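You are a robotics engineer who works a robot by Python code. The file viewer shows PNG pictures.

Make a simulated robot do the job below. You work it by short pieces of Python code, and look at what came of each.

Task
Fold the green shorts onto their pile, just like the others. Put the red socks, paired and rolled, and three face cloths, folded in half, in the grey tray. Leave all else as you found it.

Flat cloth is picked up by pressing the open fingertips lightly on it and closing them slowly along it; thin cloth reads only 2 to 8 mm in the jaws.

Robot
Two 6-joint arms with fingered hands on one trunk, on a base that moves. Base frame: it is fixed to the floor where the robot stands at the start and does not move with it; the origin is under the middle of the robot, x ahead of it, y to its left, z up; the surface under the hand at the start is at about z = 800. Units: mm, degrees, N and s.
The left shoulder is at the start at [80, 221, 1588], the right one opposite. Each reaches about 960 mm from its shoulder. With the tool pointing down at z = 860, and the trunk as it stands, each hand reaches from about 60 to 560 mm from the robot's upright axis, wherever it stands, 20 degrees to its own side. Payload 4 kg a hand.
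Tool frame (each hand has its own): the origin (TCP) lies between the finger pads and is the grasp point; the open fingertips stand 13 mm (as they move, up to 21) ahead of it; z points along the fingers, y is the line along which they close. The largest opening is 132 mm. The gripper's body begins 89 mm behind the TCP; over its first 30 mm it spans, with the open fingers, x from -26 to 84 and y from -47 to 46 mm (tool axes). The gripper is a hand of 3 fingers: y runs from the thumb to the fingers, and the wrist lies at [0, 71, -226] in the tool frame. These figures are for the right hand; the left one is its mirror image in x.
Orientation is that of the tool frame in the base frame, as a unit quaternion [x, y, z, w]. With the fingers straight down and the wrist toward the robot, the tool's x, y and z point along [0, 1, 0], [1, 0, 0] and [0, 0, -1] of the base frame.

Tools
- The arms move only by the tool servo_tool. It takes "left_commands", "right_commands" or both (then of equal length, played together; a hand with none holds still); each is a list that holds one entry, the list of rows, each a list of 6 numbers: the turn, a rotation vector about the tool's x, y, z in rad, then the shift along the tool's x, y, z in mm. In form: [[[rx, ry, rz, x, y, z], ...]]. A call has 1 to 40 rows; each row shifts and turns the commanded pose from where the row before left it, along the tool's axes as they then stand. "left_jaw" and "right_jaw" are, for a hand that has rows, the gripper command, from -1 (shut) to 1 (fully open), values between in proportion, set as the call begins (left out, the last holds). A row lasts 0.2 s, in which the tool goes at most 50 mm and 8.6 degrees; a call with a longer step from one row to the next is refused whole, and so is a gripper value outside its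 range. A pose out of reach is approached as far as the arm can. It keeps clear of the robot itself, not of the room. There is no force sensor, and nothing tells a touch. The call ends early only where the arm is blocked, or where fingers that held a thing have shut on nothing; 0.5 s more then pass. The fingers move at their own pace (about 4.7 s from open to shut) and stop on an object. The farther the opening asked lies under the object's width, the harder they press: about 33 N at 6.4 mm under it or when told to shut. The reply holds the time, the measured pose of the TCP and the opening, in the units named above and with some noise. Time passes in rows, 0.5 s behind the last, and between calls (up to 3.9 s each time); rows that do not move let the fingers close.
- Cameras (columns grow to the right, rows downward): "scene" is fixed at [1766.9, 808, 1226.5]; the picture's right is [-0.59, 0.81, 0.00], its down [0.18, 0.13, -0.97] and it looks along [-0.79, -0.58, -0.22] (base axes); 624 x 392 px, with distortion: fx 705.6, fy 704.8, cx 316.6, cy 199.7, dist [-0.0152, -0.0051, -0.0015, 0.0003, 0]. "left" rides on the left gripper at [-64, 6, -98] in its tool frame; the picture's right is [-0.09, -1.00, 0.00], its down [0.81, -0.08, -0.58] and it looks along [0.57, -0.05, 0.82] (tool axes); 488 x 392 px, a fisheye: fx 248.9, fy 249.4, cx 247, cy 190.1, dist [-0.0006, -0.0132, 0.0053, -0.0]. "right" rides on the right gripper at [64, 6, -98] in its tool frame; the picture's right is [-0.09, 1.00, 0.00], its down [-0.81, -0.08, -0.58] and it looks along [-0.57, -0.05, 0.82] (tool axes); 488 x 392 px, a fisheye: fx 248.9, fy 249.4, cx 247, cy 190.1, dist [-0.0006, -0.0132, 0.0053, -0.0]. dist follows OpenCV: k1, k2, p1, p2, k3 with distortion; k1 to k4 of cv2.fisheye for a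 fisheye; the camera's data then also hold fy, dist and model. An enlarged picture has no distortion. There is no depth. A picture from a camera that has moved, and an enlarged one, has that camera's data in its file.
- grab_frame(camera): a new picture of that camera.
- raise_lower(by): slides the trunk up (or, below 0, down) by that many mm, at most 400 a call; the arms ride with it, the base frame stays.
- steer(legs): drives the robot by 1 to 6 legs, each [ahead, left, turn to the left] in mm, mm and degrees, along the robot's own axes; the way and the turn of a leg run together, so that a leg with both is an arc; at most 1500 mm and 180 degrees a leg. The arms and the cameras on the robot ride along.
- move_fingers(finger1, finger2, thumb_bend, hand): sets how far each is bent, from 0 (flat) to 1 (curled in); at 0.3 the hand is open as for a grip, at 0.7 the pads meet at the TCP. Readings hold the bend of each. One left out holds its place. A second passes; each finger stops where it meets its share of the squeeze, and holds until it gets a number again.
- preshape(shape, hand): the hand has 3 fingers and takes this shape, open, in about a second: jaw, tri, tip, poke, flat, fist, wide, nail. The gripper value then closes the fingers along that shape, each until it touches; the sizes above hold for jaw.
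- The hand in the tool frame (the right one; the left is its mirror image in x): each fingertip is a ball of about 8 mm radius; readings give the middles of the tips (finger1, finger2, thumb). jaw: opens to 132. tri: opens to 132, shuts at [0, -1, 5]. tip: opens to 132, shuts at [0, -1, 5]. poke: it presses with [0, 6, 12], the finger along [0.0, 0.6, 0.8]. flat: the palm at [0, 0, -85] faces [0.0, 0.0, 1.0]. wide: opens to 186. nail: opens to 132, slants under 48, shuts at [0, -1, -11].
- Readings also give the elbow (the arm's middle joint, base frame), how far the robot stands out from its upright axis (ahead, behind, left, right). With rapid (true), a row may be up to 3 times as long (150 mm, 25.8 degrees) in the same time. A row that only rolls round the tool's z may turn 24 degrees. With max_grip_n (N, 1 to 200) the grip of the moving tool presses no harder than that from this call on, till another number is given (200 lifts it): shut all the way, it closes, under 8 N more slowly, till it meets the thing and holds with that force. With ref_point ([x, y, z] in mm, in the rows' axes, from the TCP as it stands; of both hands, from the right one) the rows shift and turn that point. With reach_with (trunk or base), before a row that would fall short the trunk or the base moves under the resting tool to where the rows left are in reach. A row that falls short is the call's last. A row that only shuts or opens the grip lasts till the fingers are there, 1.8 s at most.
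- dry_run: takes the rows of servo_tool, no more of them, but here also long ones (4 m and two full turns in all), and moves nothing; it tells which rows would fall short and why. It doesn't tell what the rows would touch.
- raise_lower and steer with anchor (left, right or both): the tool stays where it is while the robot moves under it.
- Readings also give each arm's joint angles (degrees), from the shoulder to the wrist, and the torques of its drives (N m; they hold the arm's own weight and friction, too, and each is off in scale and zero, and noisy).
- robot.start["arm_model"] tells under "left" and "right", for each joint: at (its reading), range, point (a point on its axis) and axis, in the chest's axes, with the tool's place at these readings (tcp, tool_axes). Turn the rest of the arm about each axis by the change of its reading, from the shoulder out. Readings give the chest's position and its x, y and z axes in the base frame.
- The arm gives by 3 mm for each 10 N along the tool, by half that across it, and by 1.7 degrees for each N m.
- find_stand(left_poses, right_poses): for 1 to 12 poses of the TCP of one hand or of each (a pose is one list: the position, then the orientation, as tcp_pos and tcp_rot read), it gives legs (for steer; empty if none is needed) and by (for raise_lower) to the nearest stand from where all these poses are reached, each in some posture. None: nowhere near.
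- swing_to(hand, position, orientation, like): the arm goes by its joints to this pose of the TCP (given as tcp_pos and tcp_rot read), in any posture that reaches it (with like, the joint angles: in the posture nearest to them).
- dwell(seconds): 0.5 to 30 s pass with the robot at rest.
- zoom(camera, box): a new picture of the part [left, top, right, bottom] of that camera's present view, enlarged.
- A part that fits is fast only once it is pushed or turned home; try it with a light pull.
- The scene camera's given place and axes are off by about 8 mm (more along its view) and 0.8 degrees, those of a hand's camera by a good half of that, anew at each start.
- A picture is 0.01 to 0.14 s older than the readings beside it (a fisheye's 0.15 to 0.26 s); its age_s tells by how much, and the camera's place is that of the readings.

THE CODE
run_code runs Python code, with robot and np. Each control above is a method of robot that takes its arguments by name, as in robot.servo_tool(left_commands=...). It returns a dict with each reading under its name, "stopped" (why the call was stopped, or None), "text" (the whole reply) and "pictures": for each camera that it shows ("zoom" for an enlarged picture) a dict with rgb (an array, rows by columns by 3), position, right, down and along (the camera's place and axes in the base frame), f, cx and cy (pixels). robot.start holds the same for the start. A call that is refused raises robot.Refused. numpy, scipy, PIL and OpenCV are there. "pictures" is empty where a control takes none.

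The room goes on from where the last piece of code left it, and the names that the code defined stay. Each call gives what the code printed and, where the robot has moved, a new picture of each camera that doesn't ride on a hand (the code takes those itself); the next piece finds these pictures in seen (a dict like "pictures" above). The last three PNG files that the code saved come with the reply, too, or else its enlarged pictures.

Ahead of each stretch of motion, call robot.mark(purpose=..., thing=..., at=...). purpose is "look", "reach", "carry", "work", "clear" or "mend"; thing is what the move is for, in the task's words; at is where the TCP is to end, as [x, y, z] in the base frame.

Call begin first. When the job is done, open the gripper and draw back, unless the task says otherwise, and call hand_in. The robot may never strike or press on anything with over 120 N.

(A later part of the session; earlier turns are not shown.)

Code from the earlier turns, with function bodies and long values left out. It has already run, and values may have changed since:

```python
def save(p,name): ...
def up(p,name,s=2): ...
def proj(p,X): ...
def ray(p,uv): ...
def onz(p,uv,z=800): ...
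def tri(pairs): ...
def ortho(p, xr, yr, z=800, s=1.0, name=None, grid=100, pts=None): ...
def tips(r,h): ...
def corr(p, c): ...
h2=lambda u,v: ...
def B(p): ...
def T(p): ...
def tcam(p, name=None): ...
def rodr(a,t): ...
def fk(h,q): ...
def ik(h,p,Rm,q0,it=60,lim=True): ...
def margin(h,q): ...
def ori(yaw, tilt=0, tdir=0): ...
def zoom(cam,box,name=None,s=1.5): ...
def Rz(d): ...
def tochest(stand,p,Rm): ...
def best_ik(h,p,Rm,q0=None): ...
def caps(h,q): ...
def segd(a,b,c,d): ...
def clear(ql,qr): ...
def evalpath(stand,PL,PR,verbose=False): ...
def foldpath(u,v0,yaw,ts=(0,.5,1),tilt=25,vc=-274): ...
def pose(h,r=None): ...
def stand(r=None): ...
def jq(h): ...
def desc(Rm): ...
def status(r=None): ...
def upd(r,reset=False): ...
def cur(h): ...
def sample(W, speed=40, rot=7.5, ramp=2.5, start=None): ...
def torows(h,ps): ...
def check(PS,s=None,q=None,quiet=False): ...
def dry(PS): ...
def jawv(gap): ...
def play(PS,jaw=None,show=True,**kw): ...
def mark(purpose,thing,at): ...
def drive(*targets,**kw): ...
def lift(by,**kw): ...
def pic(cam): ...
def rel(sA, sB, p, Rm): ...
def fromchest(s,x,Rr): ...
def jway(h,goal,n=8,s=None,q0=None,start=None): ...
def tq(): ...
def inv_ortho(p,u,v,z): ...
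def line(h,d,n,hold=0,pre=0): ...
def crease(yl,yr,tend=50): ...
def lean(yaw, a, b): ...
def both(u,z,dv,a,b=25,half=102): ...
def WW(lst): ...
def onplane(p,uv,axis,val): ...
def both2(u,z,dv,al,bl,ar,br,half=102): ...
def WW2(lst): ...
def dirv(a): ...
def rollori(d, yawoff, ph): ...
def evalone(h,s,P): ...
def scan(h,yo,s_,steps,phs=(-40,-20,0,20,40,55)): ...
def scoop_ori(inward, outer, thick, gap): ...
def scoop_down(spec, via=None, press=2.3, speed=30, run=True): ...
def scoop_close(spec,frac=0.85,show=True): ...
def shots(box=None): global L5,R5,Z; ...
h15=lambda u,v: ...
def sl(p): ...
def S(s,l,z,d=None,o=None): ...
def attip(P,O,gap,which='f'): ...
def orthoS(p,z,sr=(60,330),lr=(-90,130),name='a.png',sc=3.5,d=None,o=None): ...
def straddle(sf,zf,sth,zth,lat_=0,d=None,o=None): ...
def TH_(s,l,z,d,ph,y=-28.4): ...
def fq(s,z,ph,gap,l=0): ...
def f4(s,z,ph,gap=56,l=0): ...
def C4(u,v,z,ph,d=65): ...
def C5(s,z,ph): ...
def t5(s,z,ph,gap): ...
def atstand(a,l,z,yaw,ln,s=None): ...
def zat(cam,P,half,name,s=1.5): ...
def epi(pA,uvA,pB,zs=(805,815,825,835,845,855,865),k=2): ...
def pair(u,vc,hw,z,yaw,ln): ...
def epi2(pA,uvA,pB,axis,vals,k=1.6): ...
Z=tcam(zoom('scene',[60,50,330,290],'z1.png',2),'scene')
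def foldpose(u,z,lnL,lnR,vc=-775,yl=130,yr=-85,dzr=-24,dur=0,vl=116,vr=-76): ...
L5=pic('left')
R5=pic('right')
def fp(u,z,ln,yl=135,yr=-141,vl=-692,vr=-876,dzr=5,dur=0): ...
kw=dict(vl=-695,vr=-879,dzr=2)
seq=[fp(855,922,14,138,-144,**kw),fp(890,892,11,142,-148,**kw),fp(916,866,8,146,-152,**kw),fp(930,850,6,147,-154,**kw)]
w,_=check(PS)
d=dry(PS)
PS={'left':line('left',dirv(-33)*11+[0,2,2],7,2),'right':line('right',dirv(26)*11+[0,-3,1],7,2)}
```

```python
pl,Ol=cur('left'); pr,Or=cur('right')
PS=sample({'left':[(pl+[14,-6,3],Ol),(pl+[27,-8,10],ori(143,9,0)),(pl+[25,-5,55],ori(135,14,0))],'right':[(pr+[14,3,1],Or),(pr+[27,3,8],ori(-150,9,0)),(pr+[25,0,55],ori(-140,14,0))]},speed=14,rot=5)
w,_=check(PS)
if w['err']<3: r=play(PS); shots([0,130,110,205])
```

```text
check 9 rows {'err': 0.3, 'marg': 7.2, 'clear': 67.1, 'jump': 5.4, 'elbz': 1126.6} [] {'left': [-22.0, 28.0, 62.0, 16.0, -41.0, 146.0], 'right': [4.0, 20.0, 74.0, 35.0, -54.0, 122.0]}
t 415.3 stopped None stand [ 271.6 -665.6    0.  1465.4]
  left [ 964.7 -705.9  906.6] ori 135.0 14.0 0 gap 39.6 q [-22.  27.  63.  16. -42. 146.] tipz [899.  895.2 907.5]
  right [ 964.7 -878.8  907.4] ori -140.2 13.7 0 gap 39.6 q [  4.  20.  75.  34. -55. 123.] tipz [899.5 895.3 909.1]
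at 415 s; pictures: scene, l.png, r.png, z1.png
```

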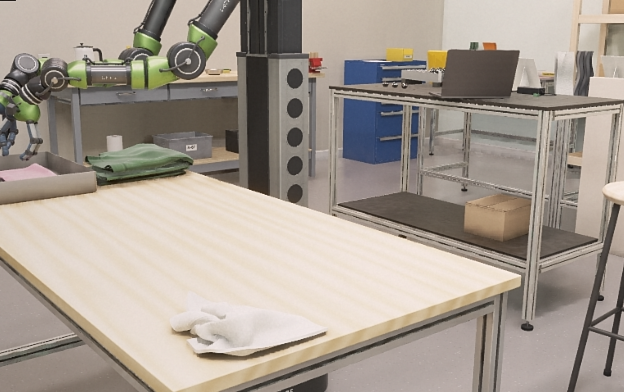

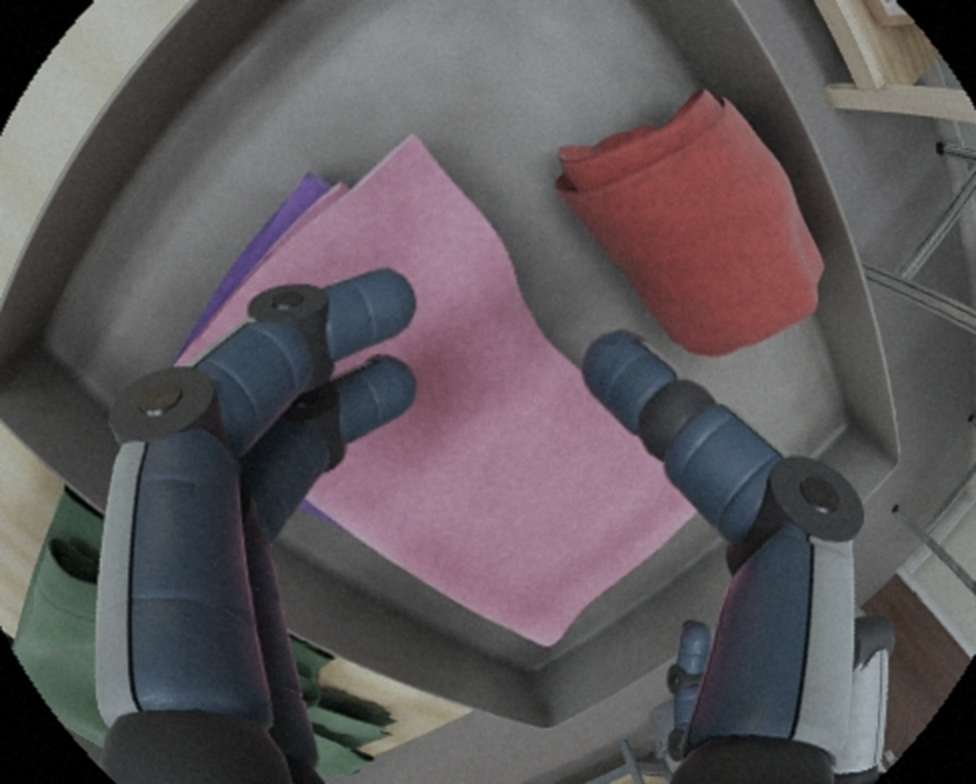

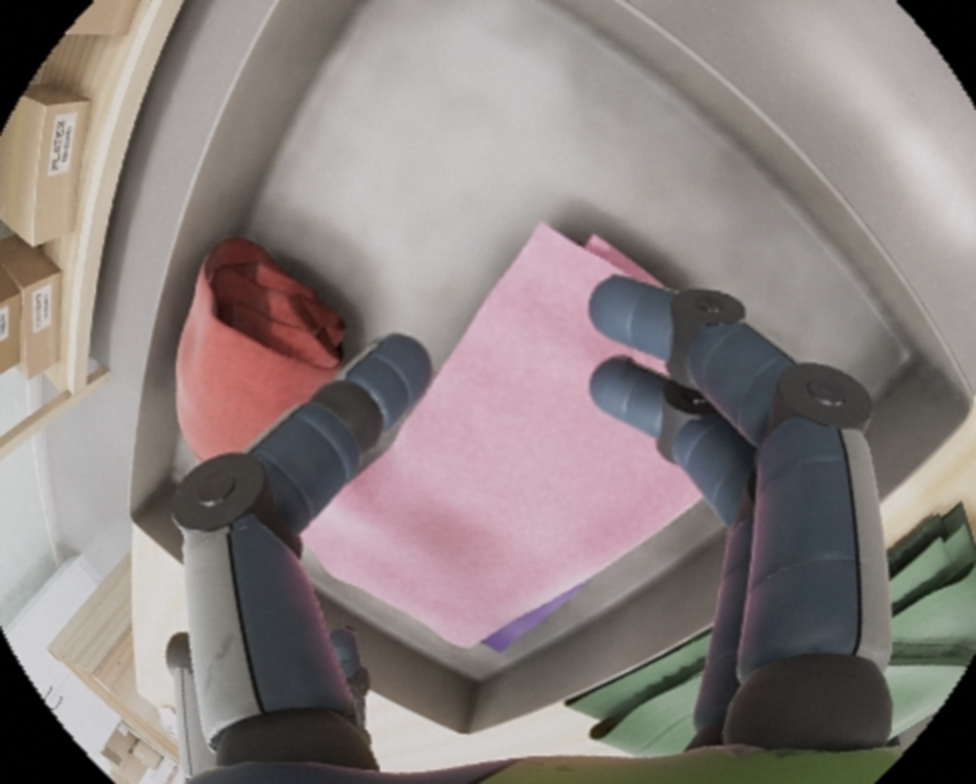

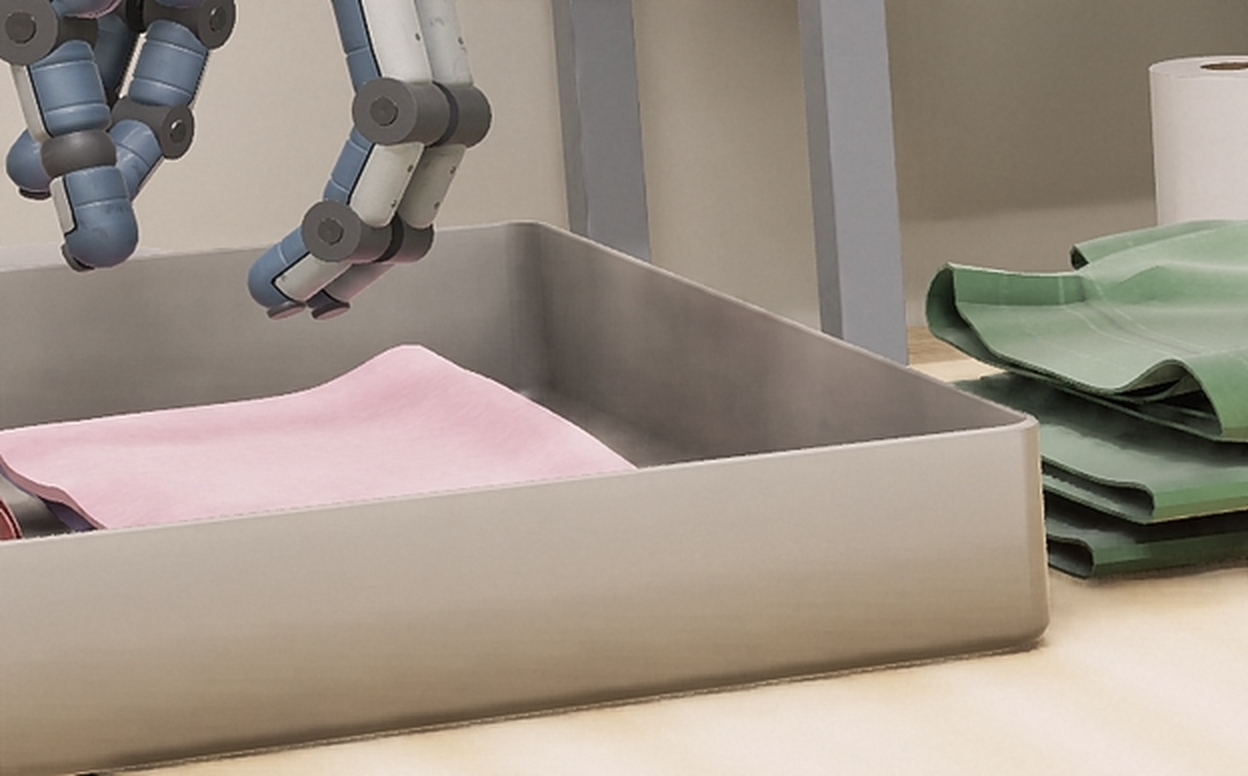

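```python
print('L top,bot',onz(L5,[h2(414,134)],830),onz(L5,[h2(340,182)],832))
print('R top,bot',onz(R5,[h2(541,222)],834),onz(R5,[h2(593,234)],830))
ortho(L5,(790,1030),(-960,-600),832,2.8,'o.png',grid=25)
ortho(R5,(790,1030),(-960,-600),832,2.8,'o2.png',grid=25)
```

```text
L top,bot [[ 989.6 -657.5  830. ]] [[ 960.  -652.1  832. ]]
R top,bot [[ 980.6 -899.5  834. ]] [[ 962.8 -907.2  830. ]]
at 415 s; pictures: o.png, o2.png
```

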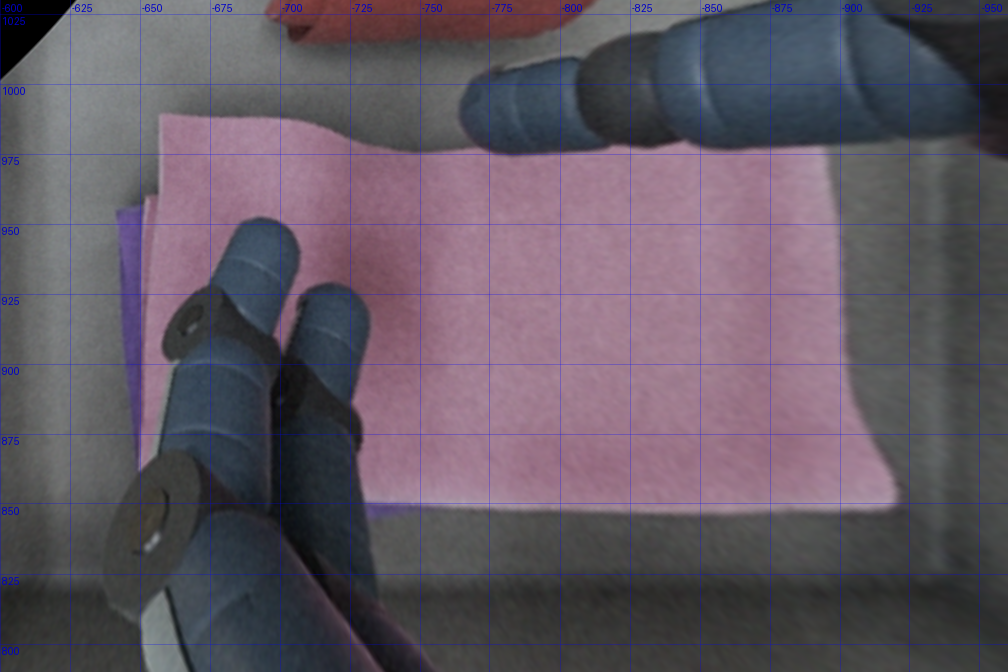

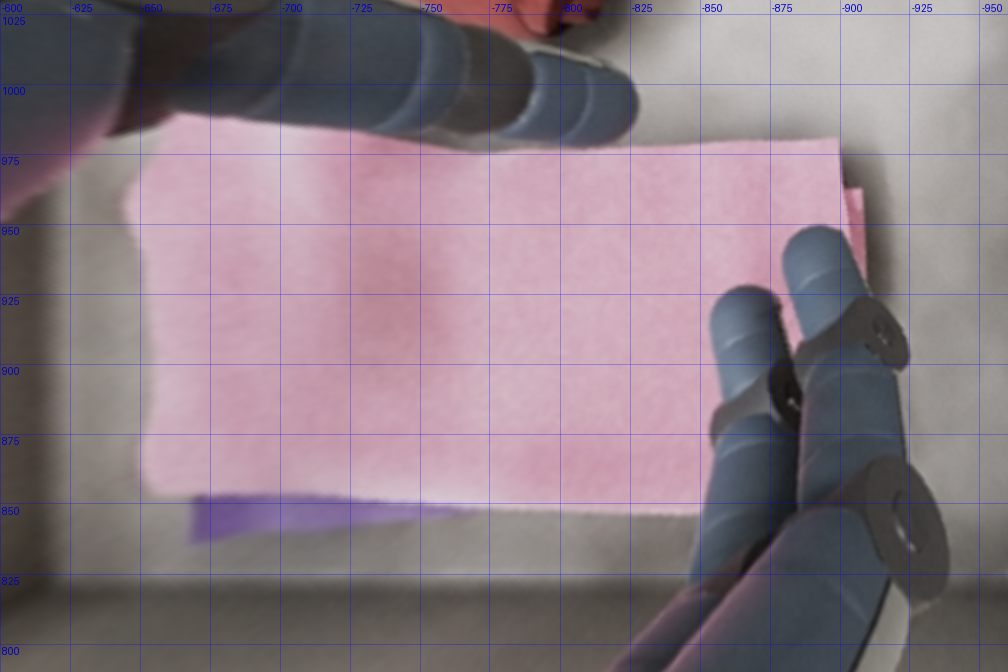

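```python
ZS=tcam(zoom('scene',[0,160,45,190],'z3.png',1.6),'scene')
print(onplane(Z,[h2(2,455),h2(30,480),h2(62,496),h2(85,515),h2(103,527)],0,977))
print(onplane(Z,[h2(62,496),h2(85,515),h2(103,527)],0,988))
ZL=zat('left',[975,-730,830],75,'z1.png',1.8); ZR=zat('right',[975,-830,830],85,'z2.png',1.8)
```

```text
[[ 977.  -878.2  823.2]
 [ 977.  -851.1  820.6]
 [ 977.  -819.5  821.4]
 [ 977.  -798.   819.7]
 [ 977.  -781.1  819.3]]
[[ 988.  -775.2  830. ]
 [ 988.  -754.1  828.4]
 [ 988.  -737.6  827.9]]
at 415 s; pictures: z3.png, z1.png, z2.png
```

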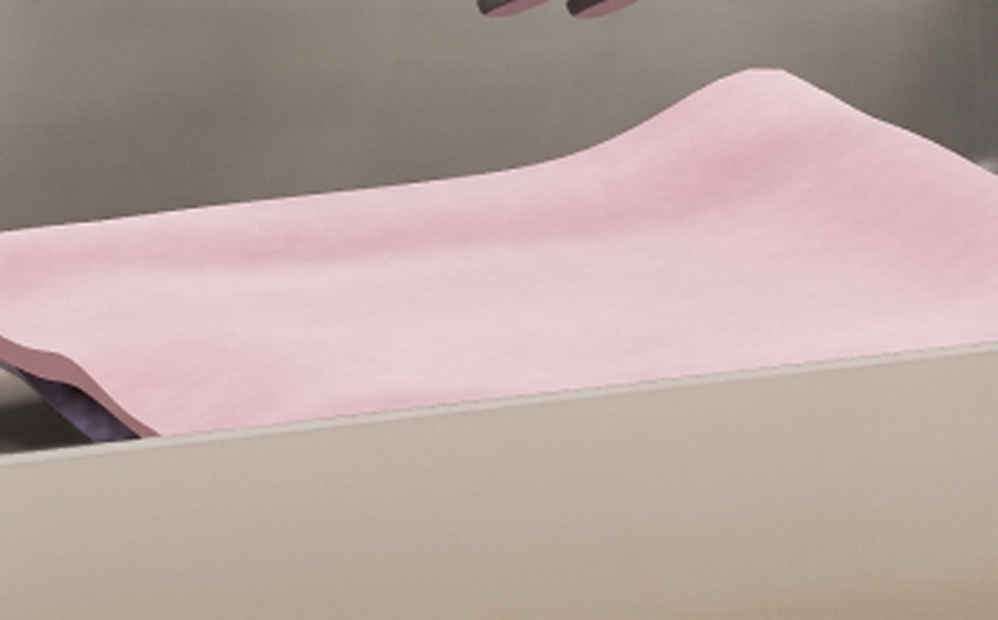

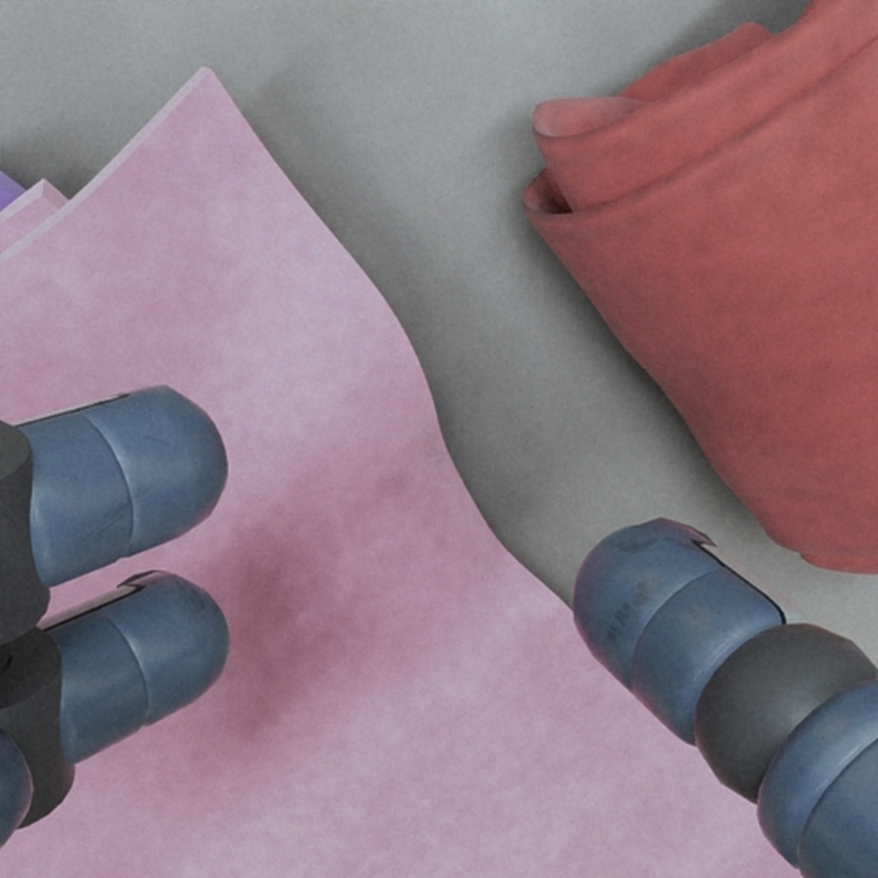

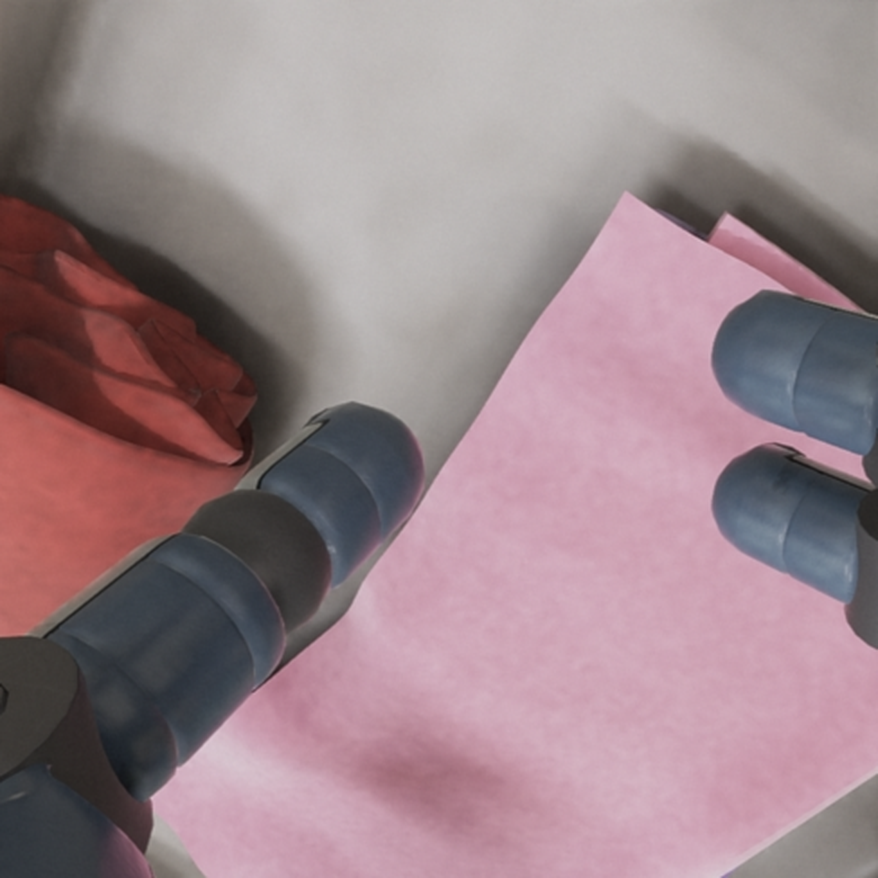

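```python
OL=ori(93,2,0); OR_=ori(-93,2,0)
WL=[(np.array([905,-700,890.]),ori(108,7,0)),(np.array([875,-700,866.]),OL),(np.array([874,-700,843.]),OL)]
WR=[(np.array([905,-860,890.]),ori(-110,7,0)),(np.array([873,-855,868.]),OR_),(np.array([872,-855,843.]),OR_)]
mark('work','face cloths',[850,-700,843])
PS=sample({'left':WL,'right':WR},speed=22,rot=7.5)
n=5
PS['left']+=[(WL[-1][0]+[-25*(i+1)/n,0,0],OL) for i in range(n)]; PS['right']+=[(WR[-1][0]+[-16*(i+1)/n,0,0],OR_) for i in range(n)]
w,_=check(PS); d=dry(PS)
if w['err']<3 and w['clear']>15 and 'every row' in d['text']:
    r=play(PS); shots([0,130,110,205])
```

```text
check 16 rows {'err': 0.3, 'marg': 26.2, 'clear': 55.0, 'jump': 6.4, 'elbz': 1122.4} [] {'left': [-21.0, 23.0, 62.0, 38.0, -69.0, 104.0], 'right': [5.0, 18.0, 69.0, 40.0, -87.0, 86.0]}
dry: every row is in reach
left fingertips at the last pose, as now bent (base frame): [[652.0, -877.0, 838.0], [628.0, -872.0, 837.0], [628.0, -928.0, 838.0]]
right fingertips at the last pose, as now bent (base frame): [[602.0, -1081.0, 838.0], [580.0, -1074.0, 838.0], [609.0, -1024.0, 839.0]]
t 419.2 stopped None stand [ 271.6 -665.6    0.  1465.4]
  left [ 849.2 -700.8  842.7] ori 92.9 2.1 -6 gap 39.6 q [-21.  22.  63.  38. -70. 104.] tipz [837.9 837.3 838.7]
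  right [ 855.9 -856.4  842.5] ori -93.1 2.1 3 gap 39.6 q [  4.  18.  70.  40. -88.  86.] tipz [837.9 836.3 838.7]
at 419 s; pictures: scene, l.png, r.png, z1.png
```

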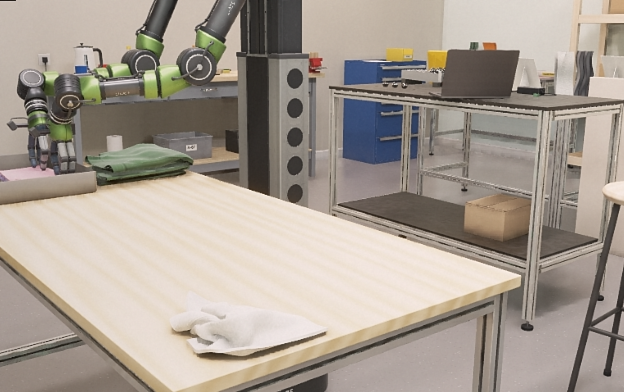

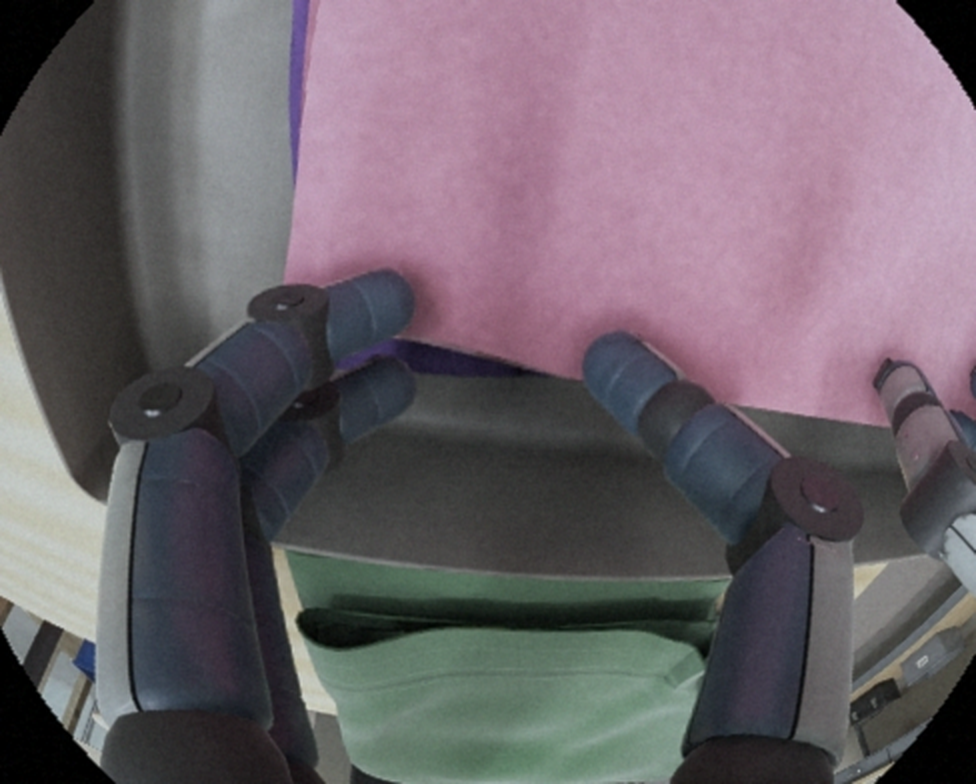

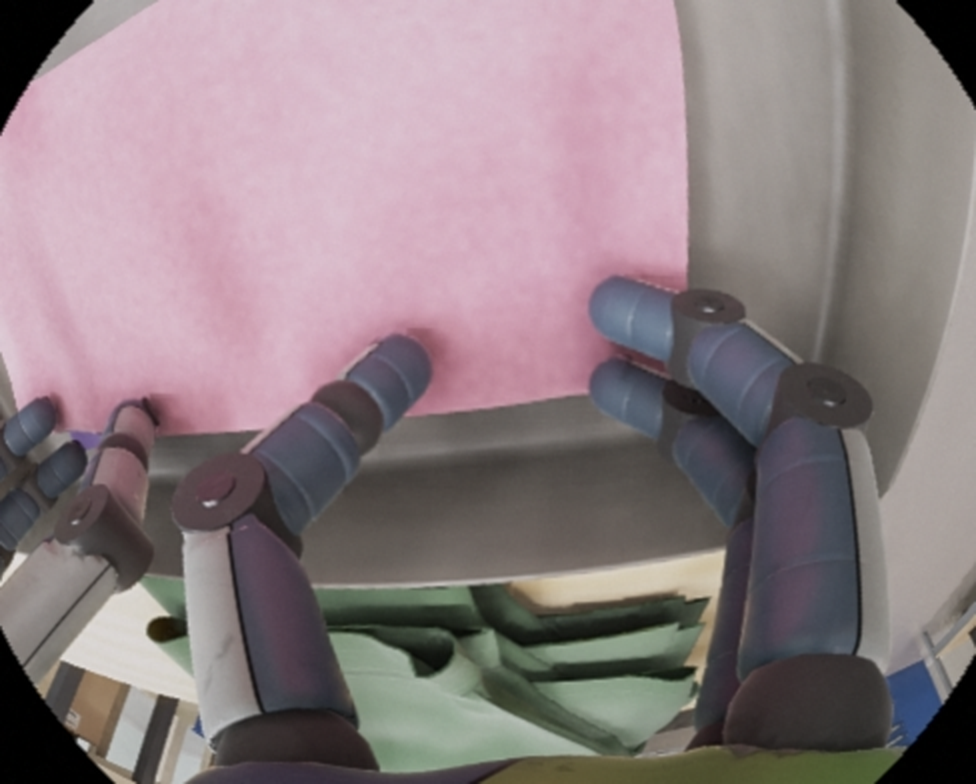

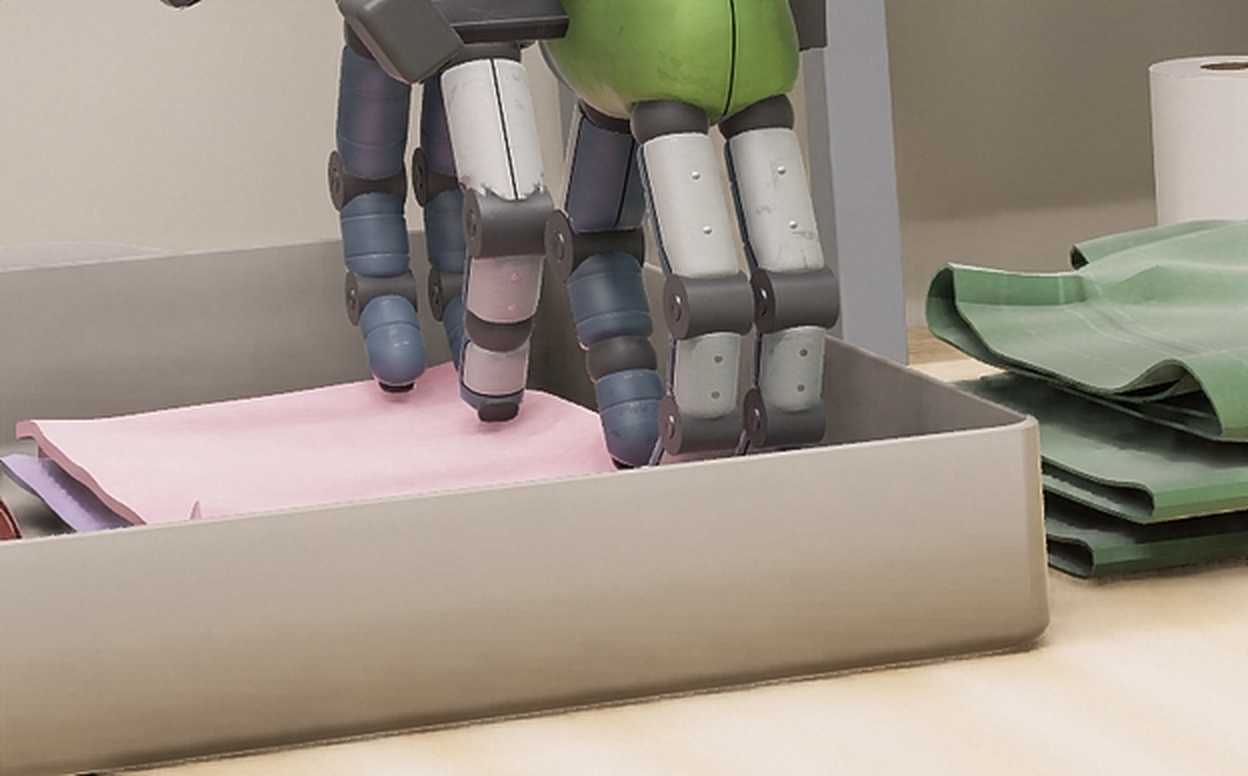

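```python
gl=atstand(630,110,1020,95,30); gr=atstand(630,-150,1020,-90,30)
mark('clear','face cloths',gr[0])
pl,Ol=cur('left'); pr,Or=cur('right')
PS=sample({'left':[(pl+[0,0,40],Ol),(pl+[22,45,105],ori(94,15,0)),gl],'right':[(pr+[0,0,40],Or),(pr+[18,12,105],ori(-91,15,0)),gr]},speed=36)
w,_=check(PS); d=dry(PS)
if w['err']<3 and w['clear']>15 and 'every row' in d['text']:
    r=play(PS); shots(); ZR=zat('right',[920,-790,830],130,'z2.png',2); ZL=zat('left',[920,-700,830],100,'z1.png',2); ortho(R5,(780,1120),(-990,-560),830,2.2,'o.png',grid=50)
```

```text
check 10 rows {'err': 0.3, 'marg': 21.7, 'clear': 55.2, 'jump': 8.7, 'elbz': 1104.4} [] {'left': [-5.0, 11.0, 104.0, 37.0, -80.0, 94.0], 'right': [0.0, 11.0, 103.0, 40.0, -86.0, 87.0]}
dry: every row is in reach
left fingertips at the last pose, as now bent (base frame): [[740.0, -751.0, 1020.0], [720.0, -747.0, 1008.0], [719.0, -803.0, 1017.0]]
right fingertips at the last pose, as now bent (base frame): [[659.0, -1056.0, 1022.0], [639.0, -1050.0, 1010.0], [663.0, -999.0, 1017.0]]
t 421.8 stopped None stand [ 271.6 -665.6    0.  1465.4]
  left [ 901.6 -556.2 1020.1] ori 95.0 29.8 0 gap 39.6 q [ -5.  11. 104.  38. -80.  94.] tipz [1020.5 1008.9 1017.8]
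  right [ 901.9 -816.9 1019.2] ori -90.0 29.7 0 gap 39.6 q [ -0.  11. 104.  40. -86.  87.] tipz [1021.  1008.3 1016. ]
at 422 s; pictures: scene, z2.png, z1.png, o.png
```

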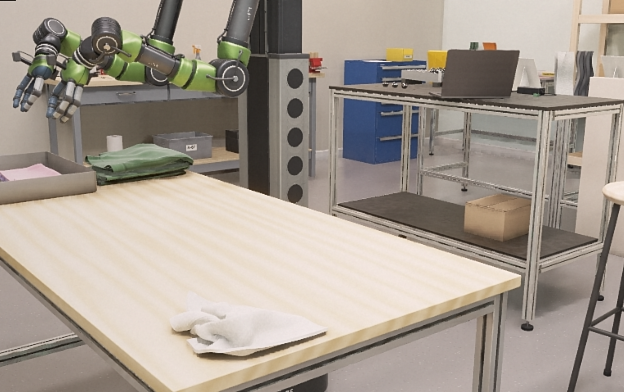

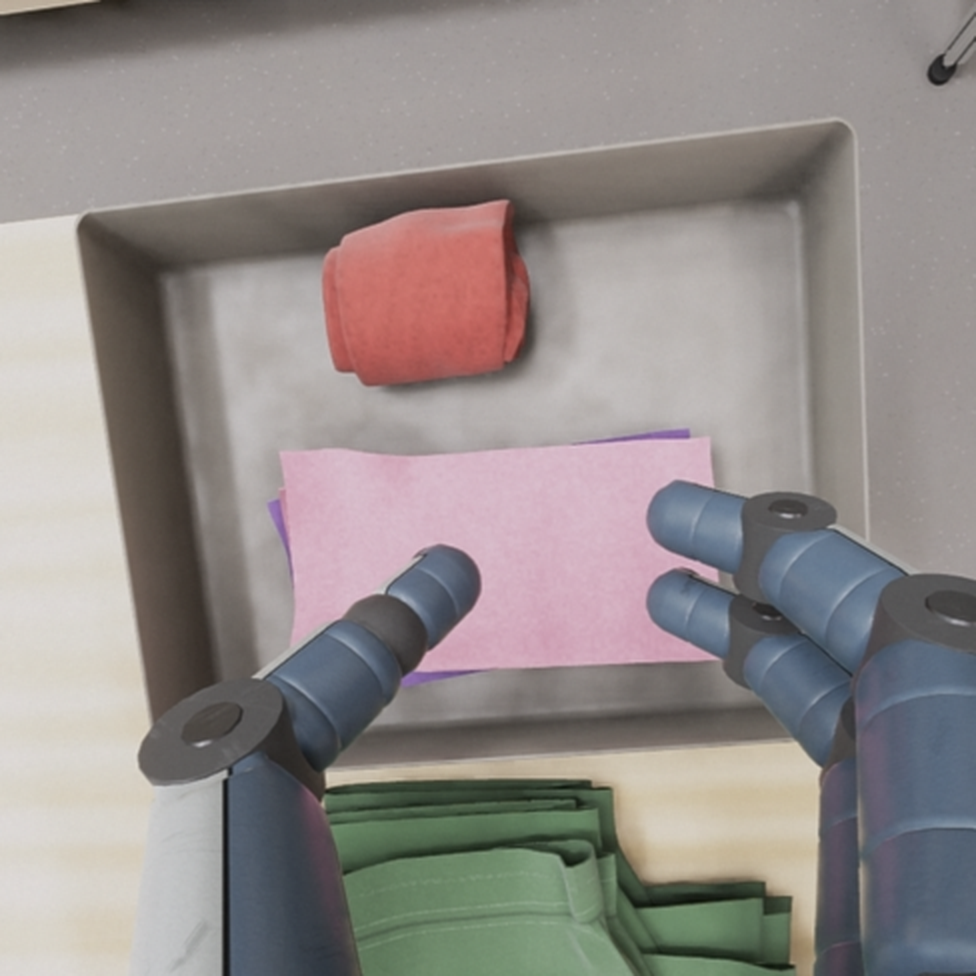

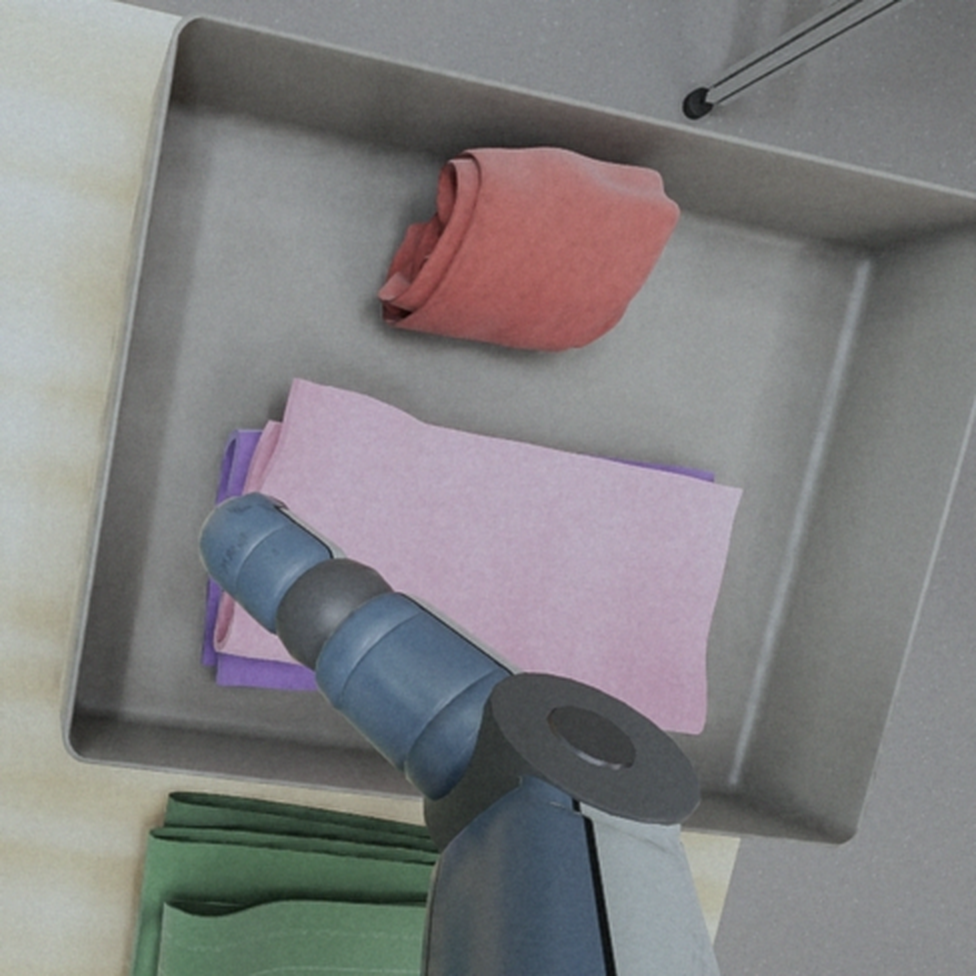

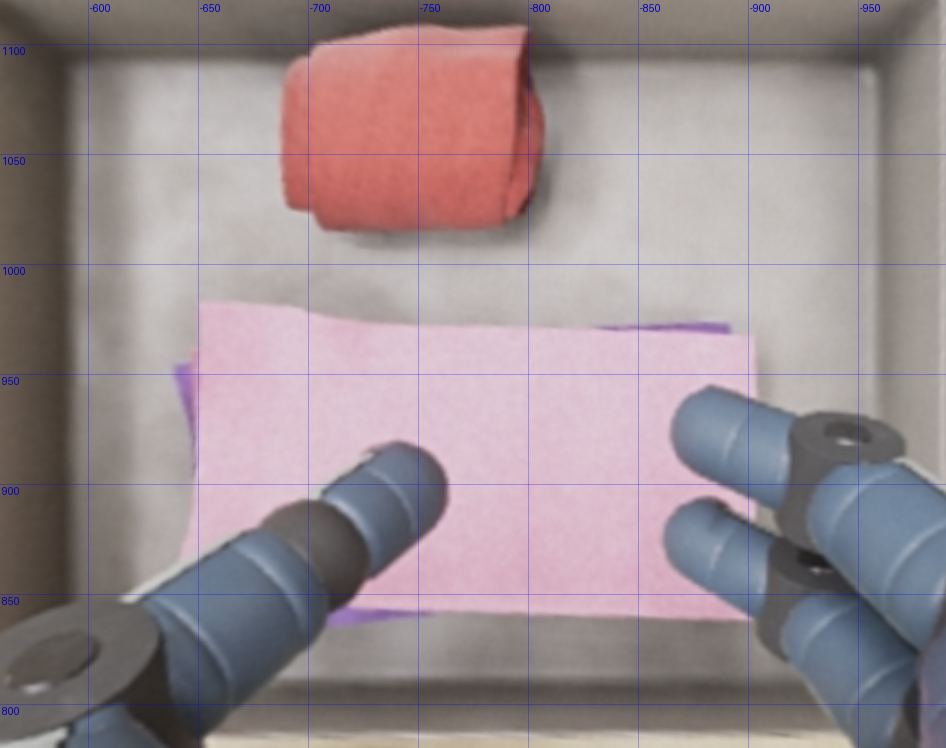

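```python
mark('reach','face cloths',[935,240,1020])
r=drive((305,115,0))
L5=pic('left');R5=pic('right')
ZL=zat('left',[990,400,825],85,'z1.png',2); ZR=zat('right',[990,390,825],48,'z2.png',2); ZS=zat('scene',[990,420,825],50,'z3.png',2)
```

```text
t 426.3 stopped None stand [ 310.8  108.2   -0.6 1465.4]
  left [ 940.   212.7 1020.1] ori 94.5 29.8 0 gap 39.6 q [ -5.  11. 104.  37. -80.  94.] tipz [1020.5 1008.9 1017.8]
  right [ 938.   -47.6 1019.8] ori -90.6 29.9 0 gap 39.6 q [ -0.  11. 104.  40. -86.  87.] tipz [1021.5 1008.7 1016.8]
at 426 s; pictures: scene, z1.png, z2.png, z3.png
```

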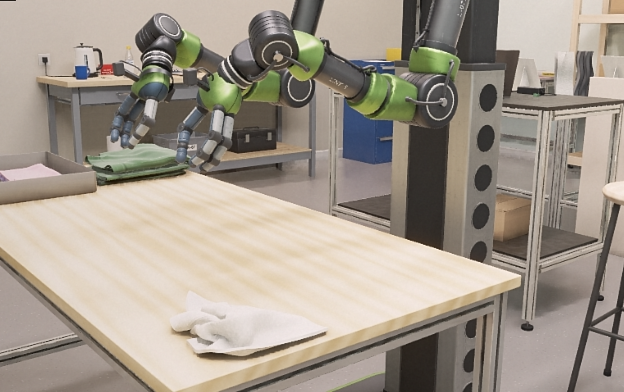

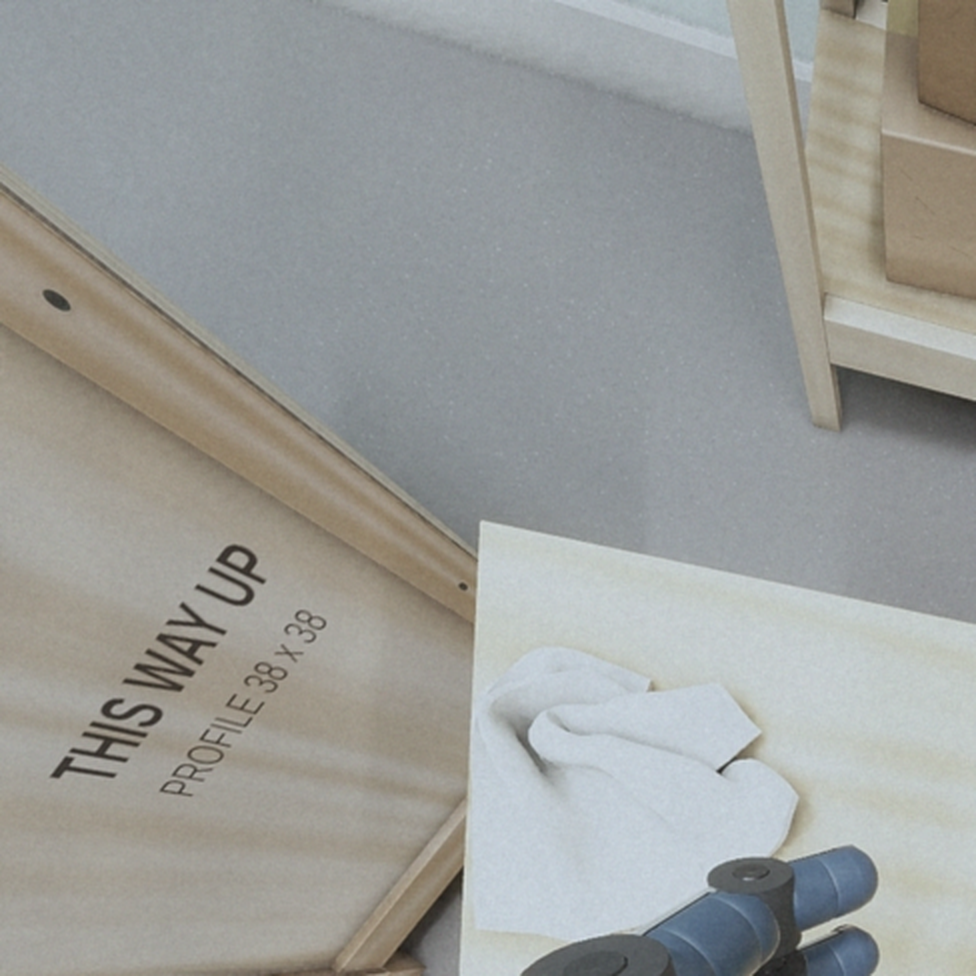

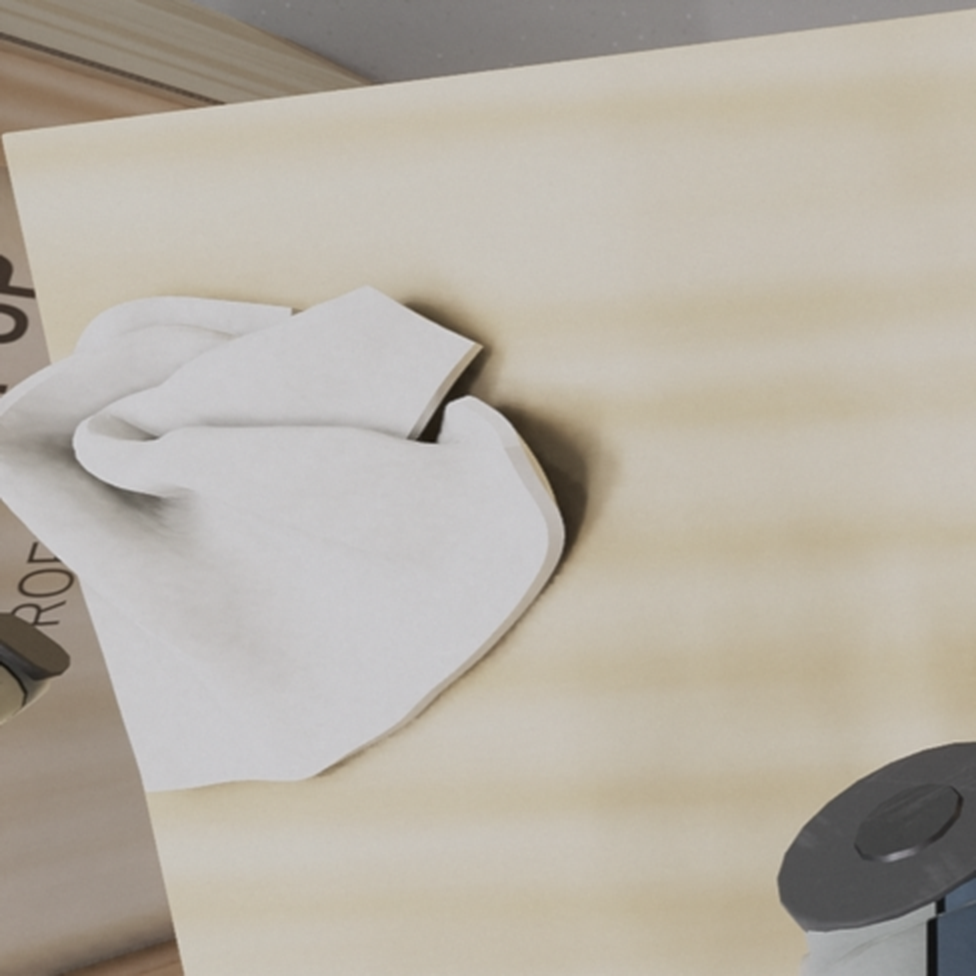

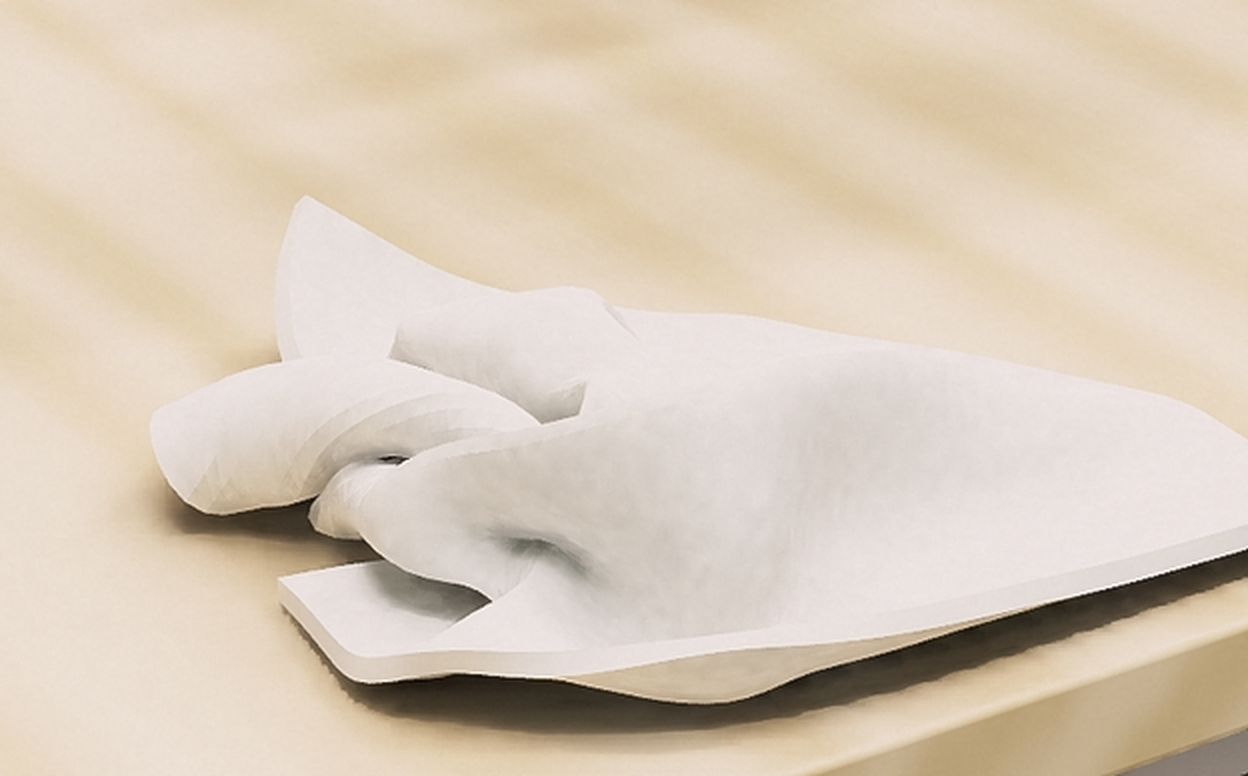

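```python
C3,res=tri([(ZS,h2(306,197)),(ZR,h2(512,449))]); print(C3,res)
OL=ori(95,16,5); P=np.array([992,326,819.])
mark('reach','face cloths',P)
PS=sample({'left':[(P-OL[:,2]*120+[0,-15,0],ori(95,22,3)),(P-OL[:,2]*58,OL)]},speed=34)
w,_=check(PS); d=dry(PS)
if w['err']<3 and w['clear']>15 and 'every row' in d['text']:
    r=play(PS); L5=pic('left'); up(L5,'l.png'); ZL=zat('left',[995,330,825],60,'z1.png',2)
    ortho(ZL,(940,1050),(280,390),818,6,'o.png',grid=10,pts=[P+OL@x for x in ([12,28,5],[-12,28,5],[0,-28.5,4])])
```

```text
[1001.7  312.3  833. ] [2.4, 2.4]
check 9 rows {'err': 0.2, 'marg': 32.2, 'clear': 165.8, 'jump': 7.8, 'elbz': 1104.2} [] {'left': [7.0, 22.0, 67.0, 41.0, -79.0, 78.0]}
dry: every row is in reach
left fingertips at the last pose, as now bent (base frame): [[1045.0, 80.0, 873.0], [1022.0, 84.0, 867.0], [1024.0, 28.0, 871.0]]
t 428.5 stopped None stand [ 310.8  108.2   -0.6 1465.4]
  left [975.9 325.7 874.7] ori 94.9 15.9 5 gap 39.6 q [  8.  22.  68.  42. -79.  78.] tipz [873.1 866.8 870.8]
  right [ 937.8  -46.3 1020.1] ori -90.6 29.9 0 gap 39.6 q [ -0.  11. 104.  40. -86.  87.] tipz [1021.8 1009.1 1017.1]
at 429 s; pictures: scene, l.png, z1.png, o.png
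```

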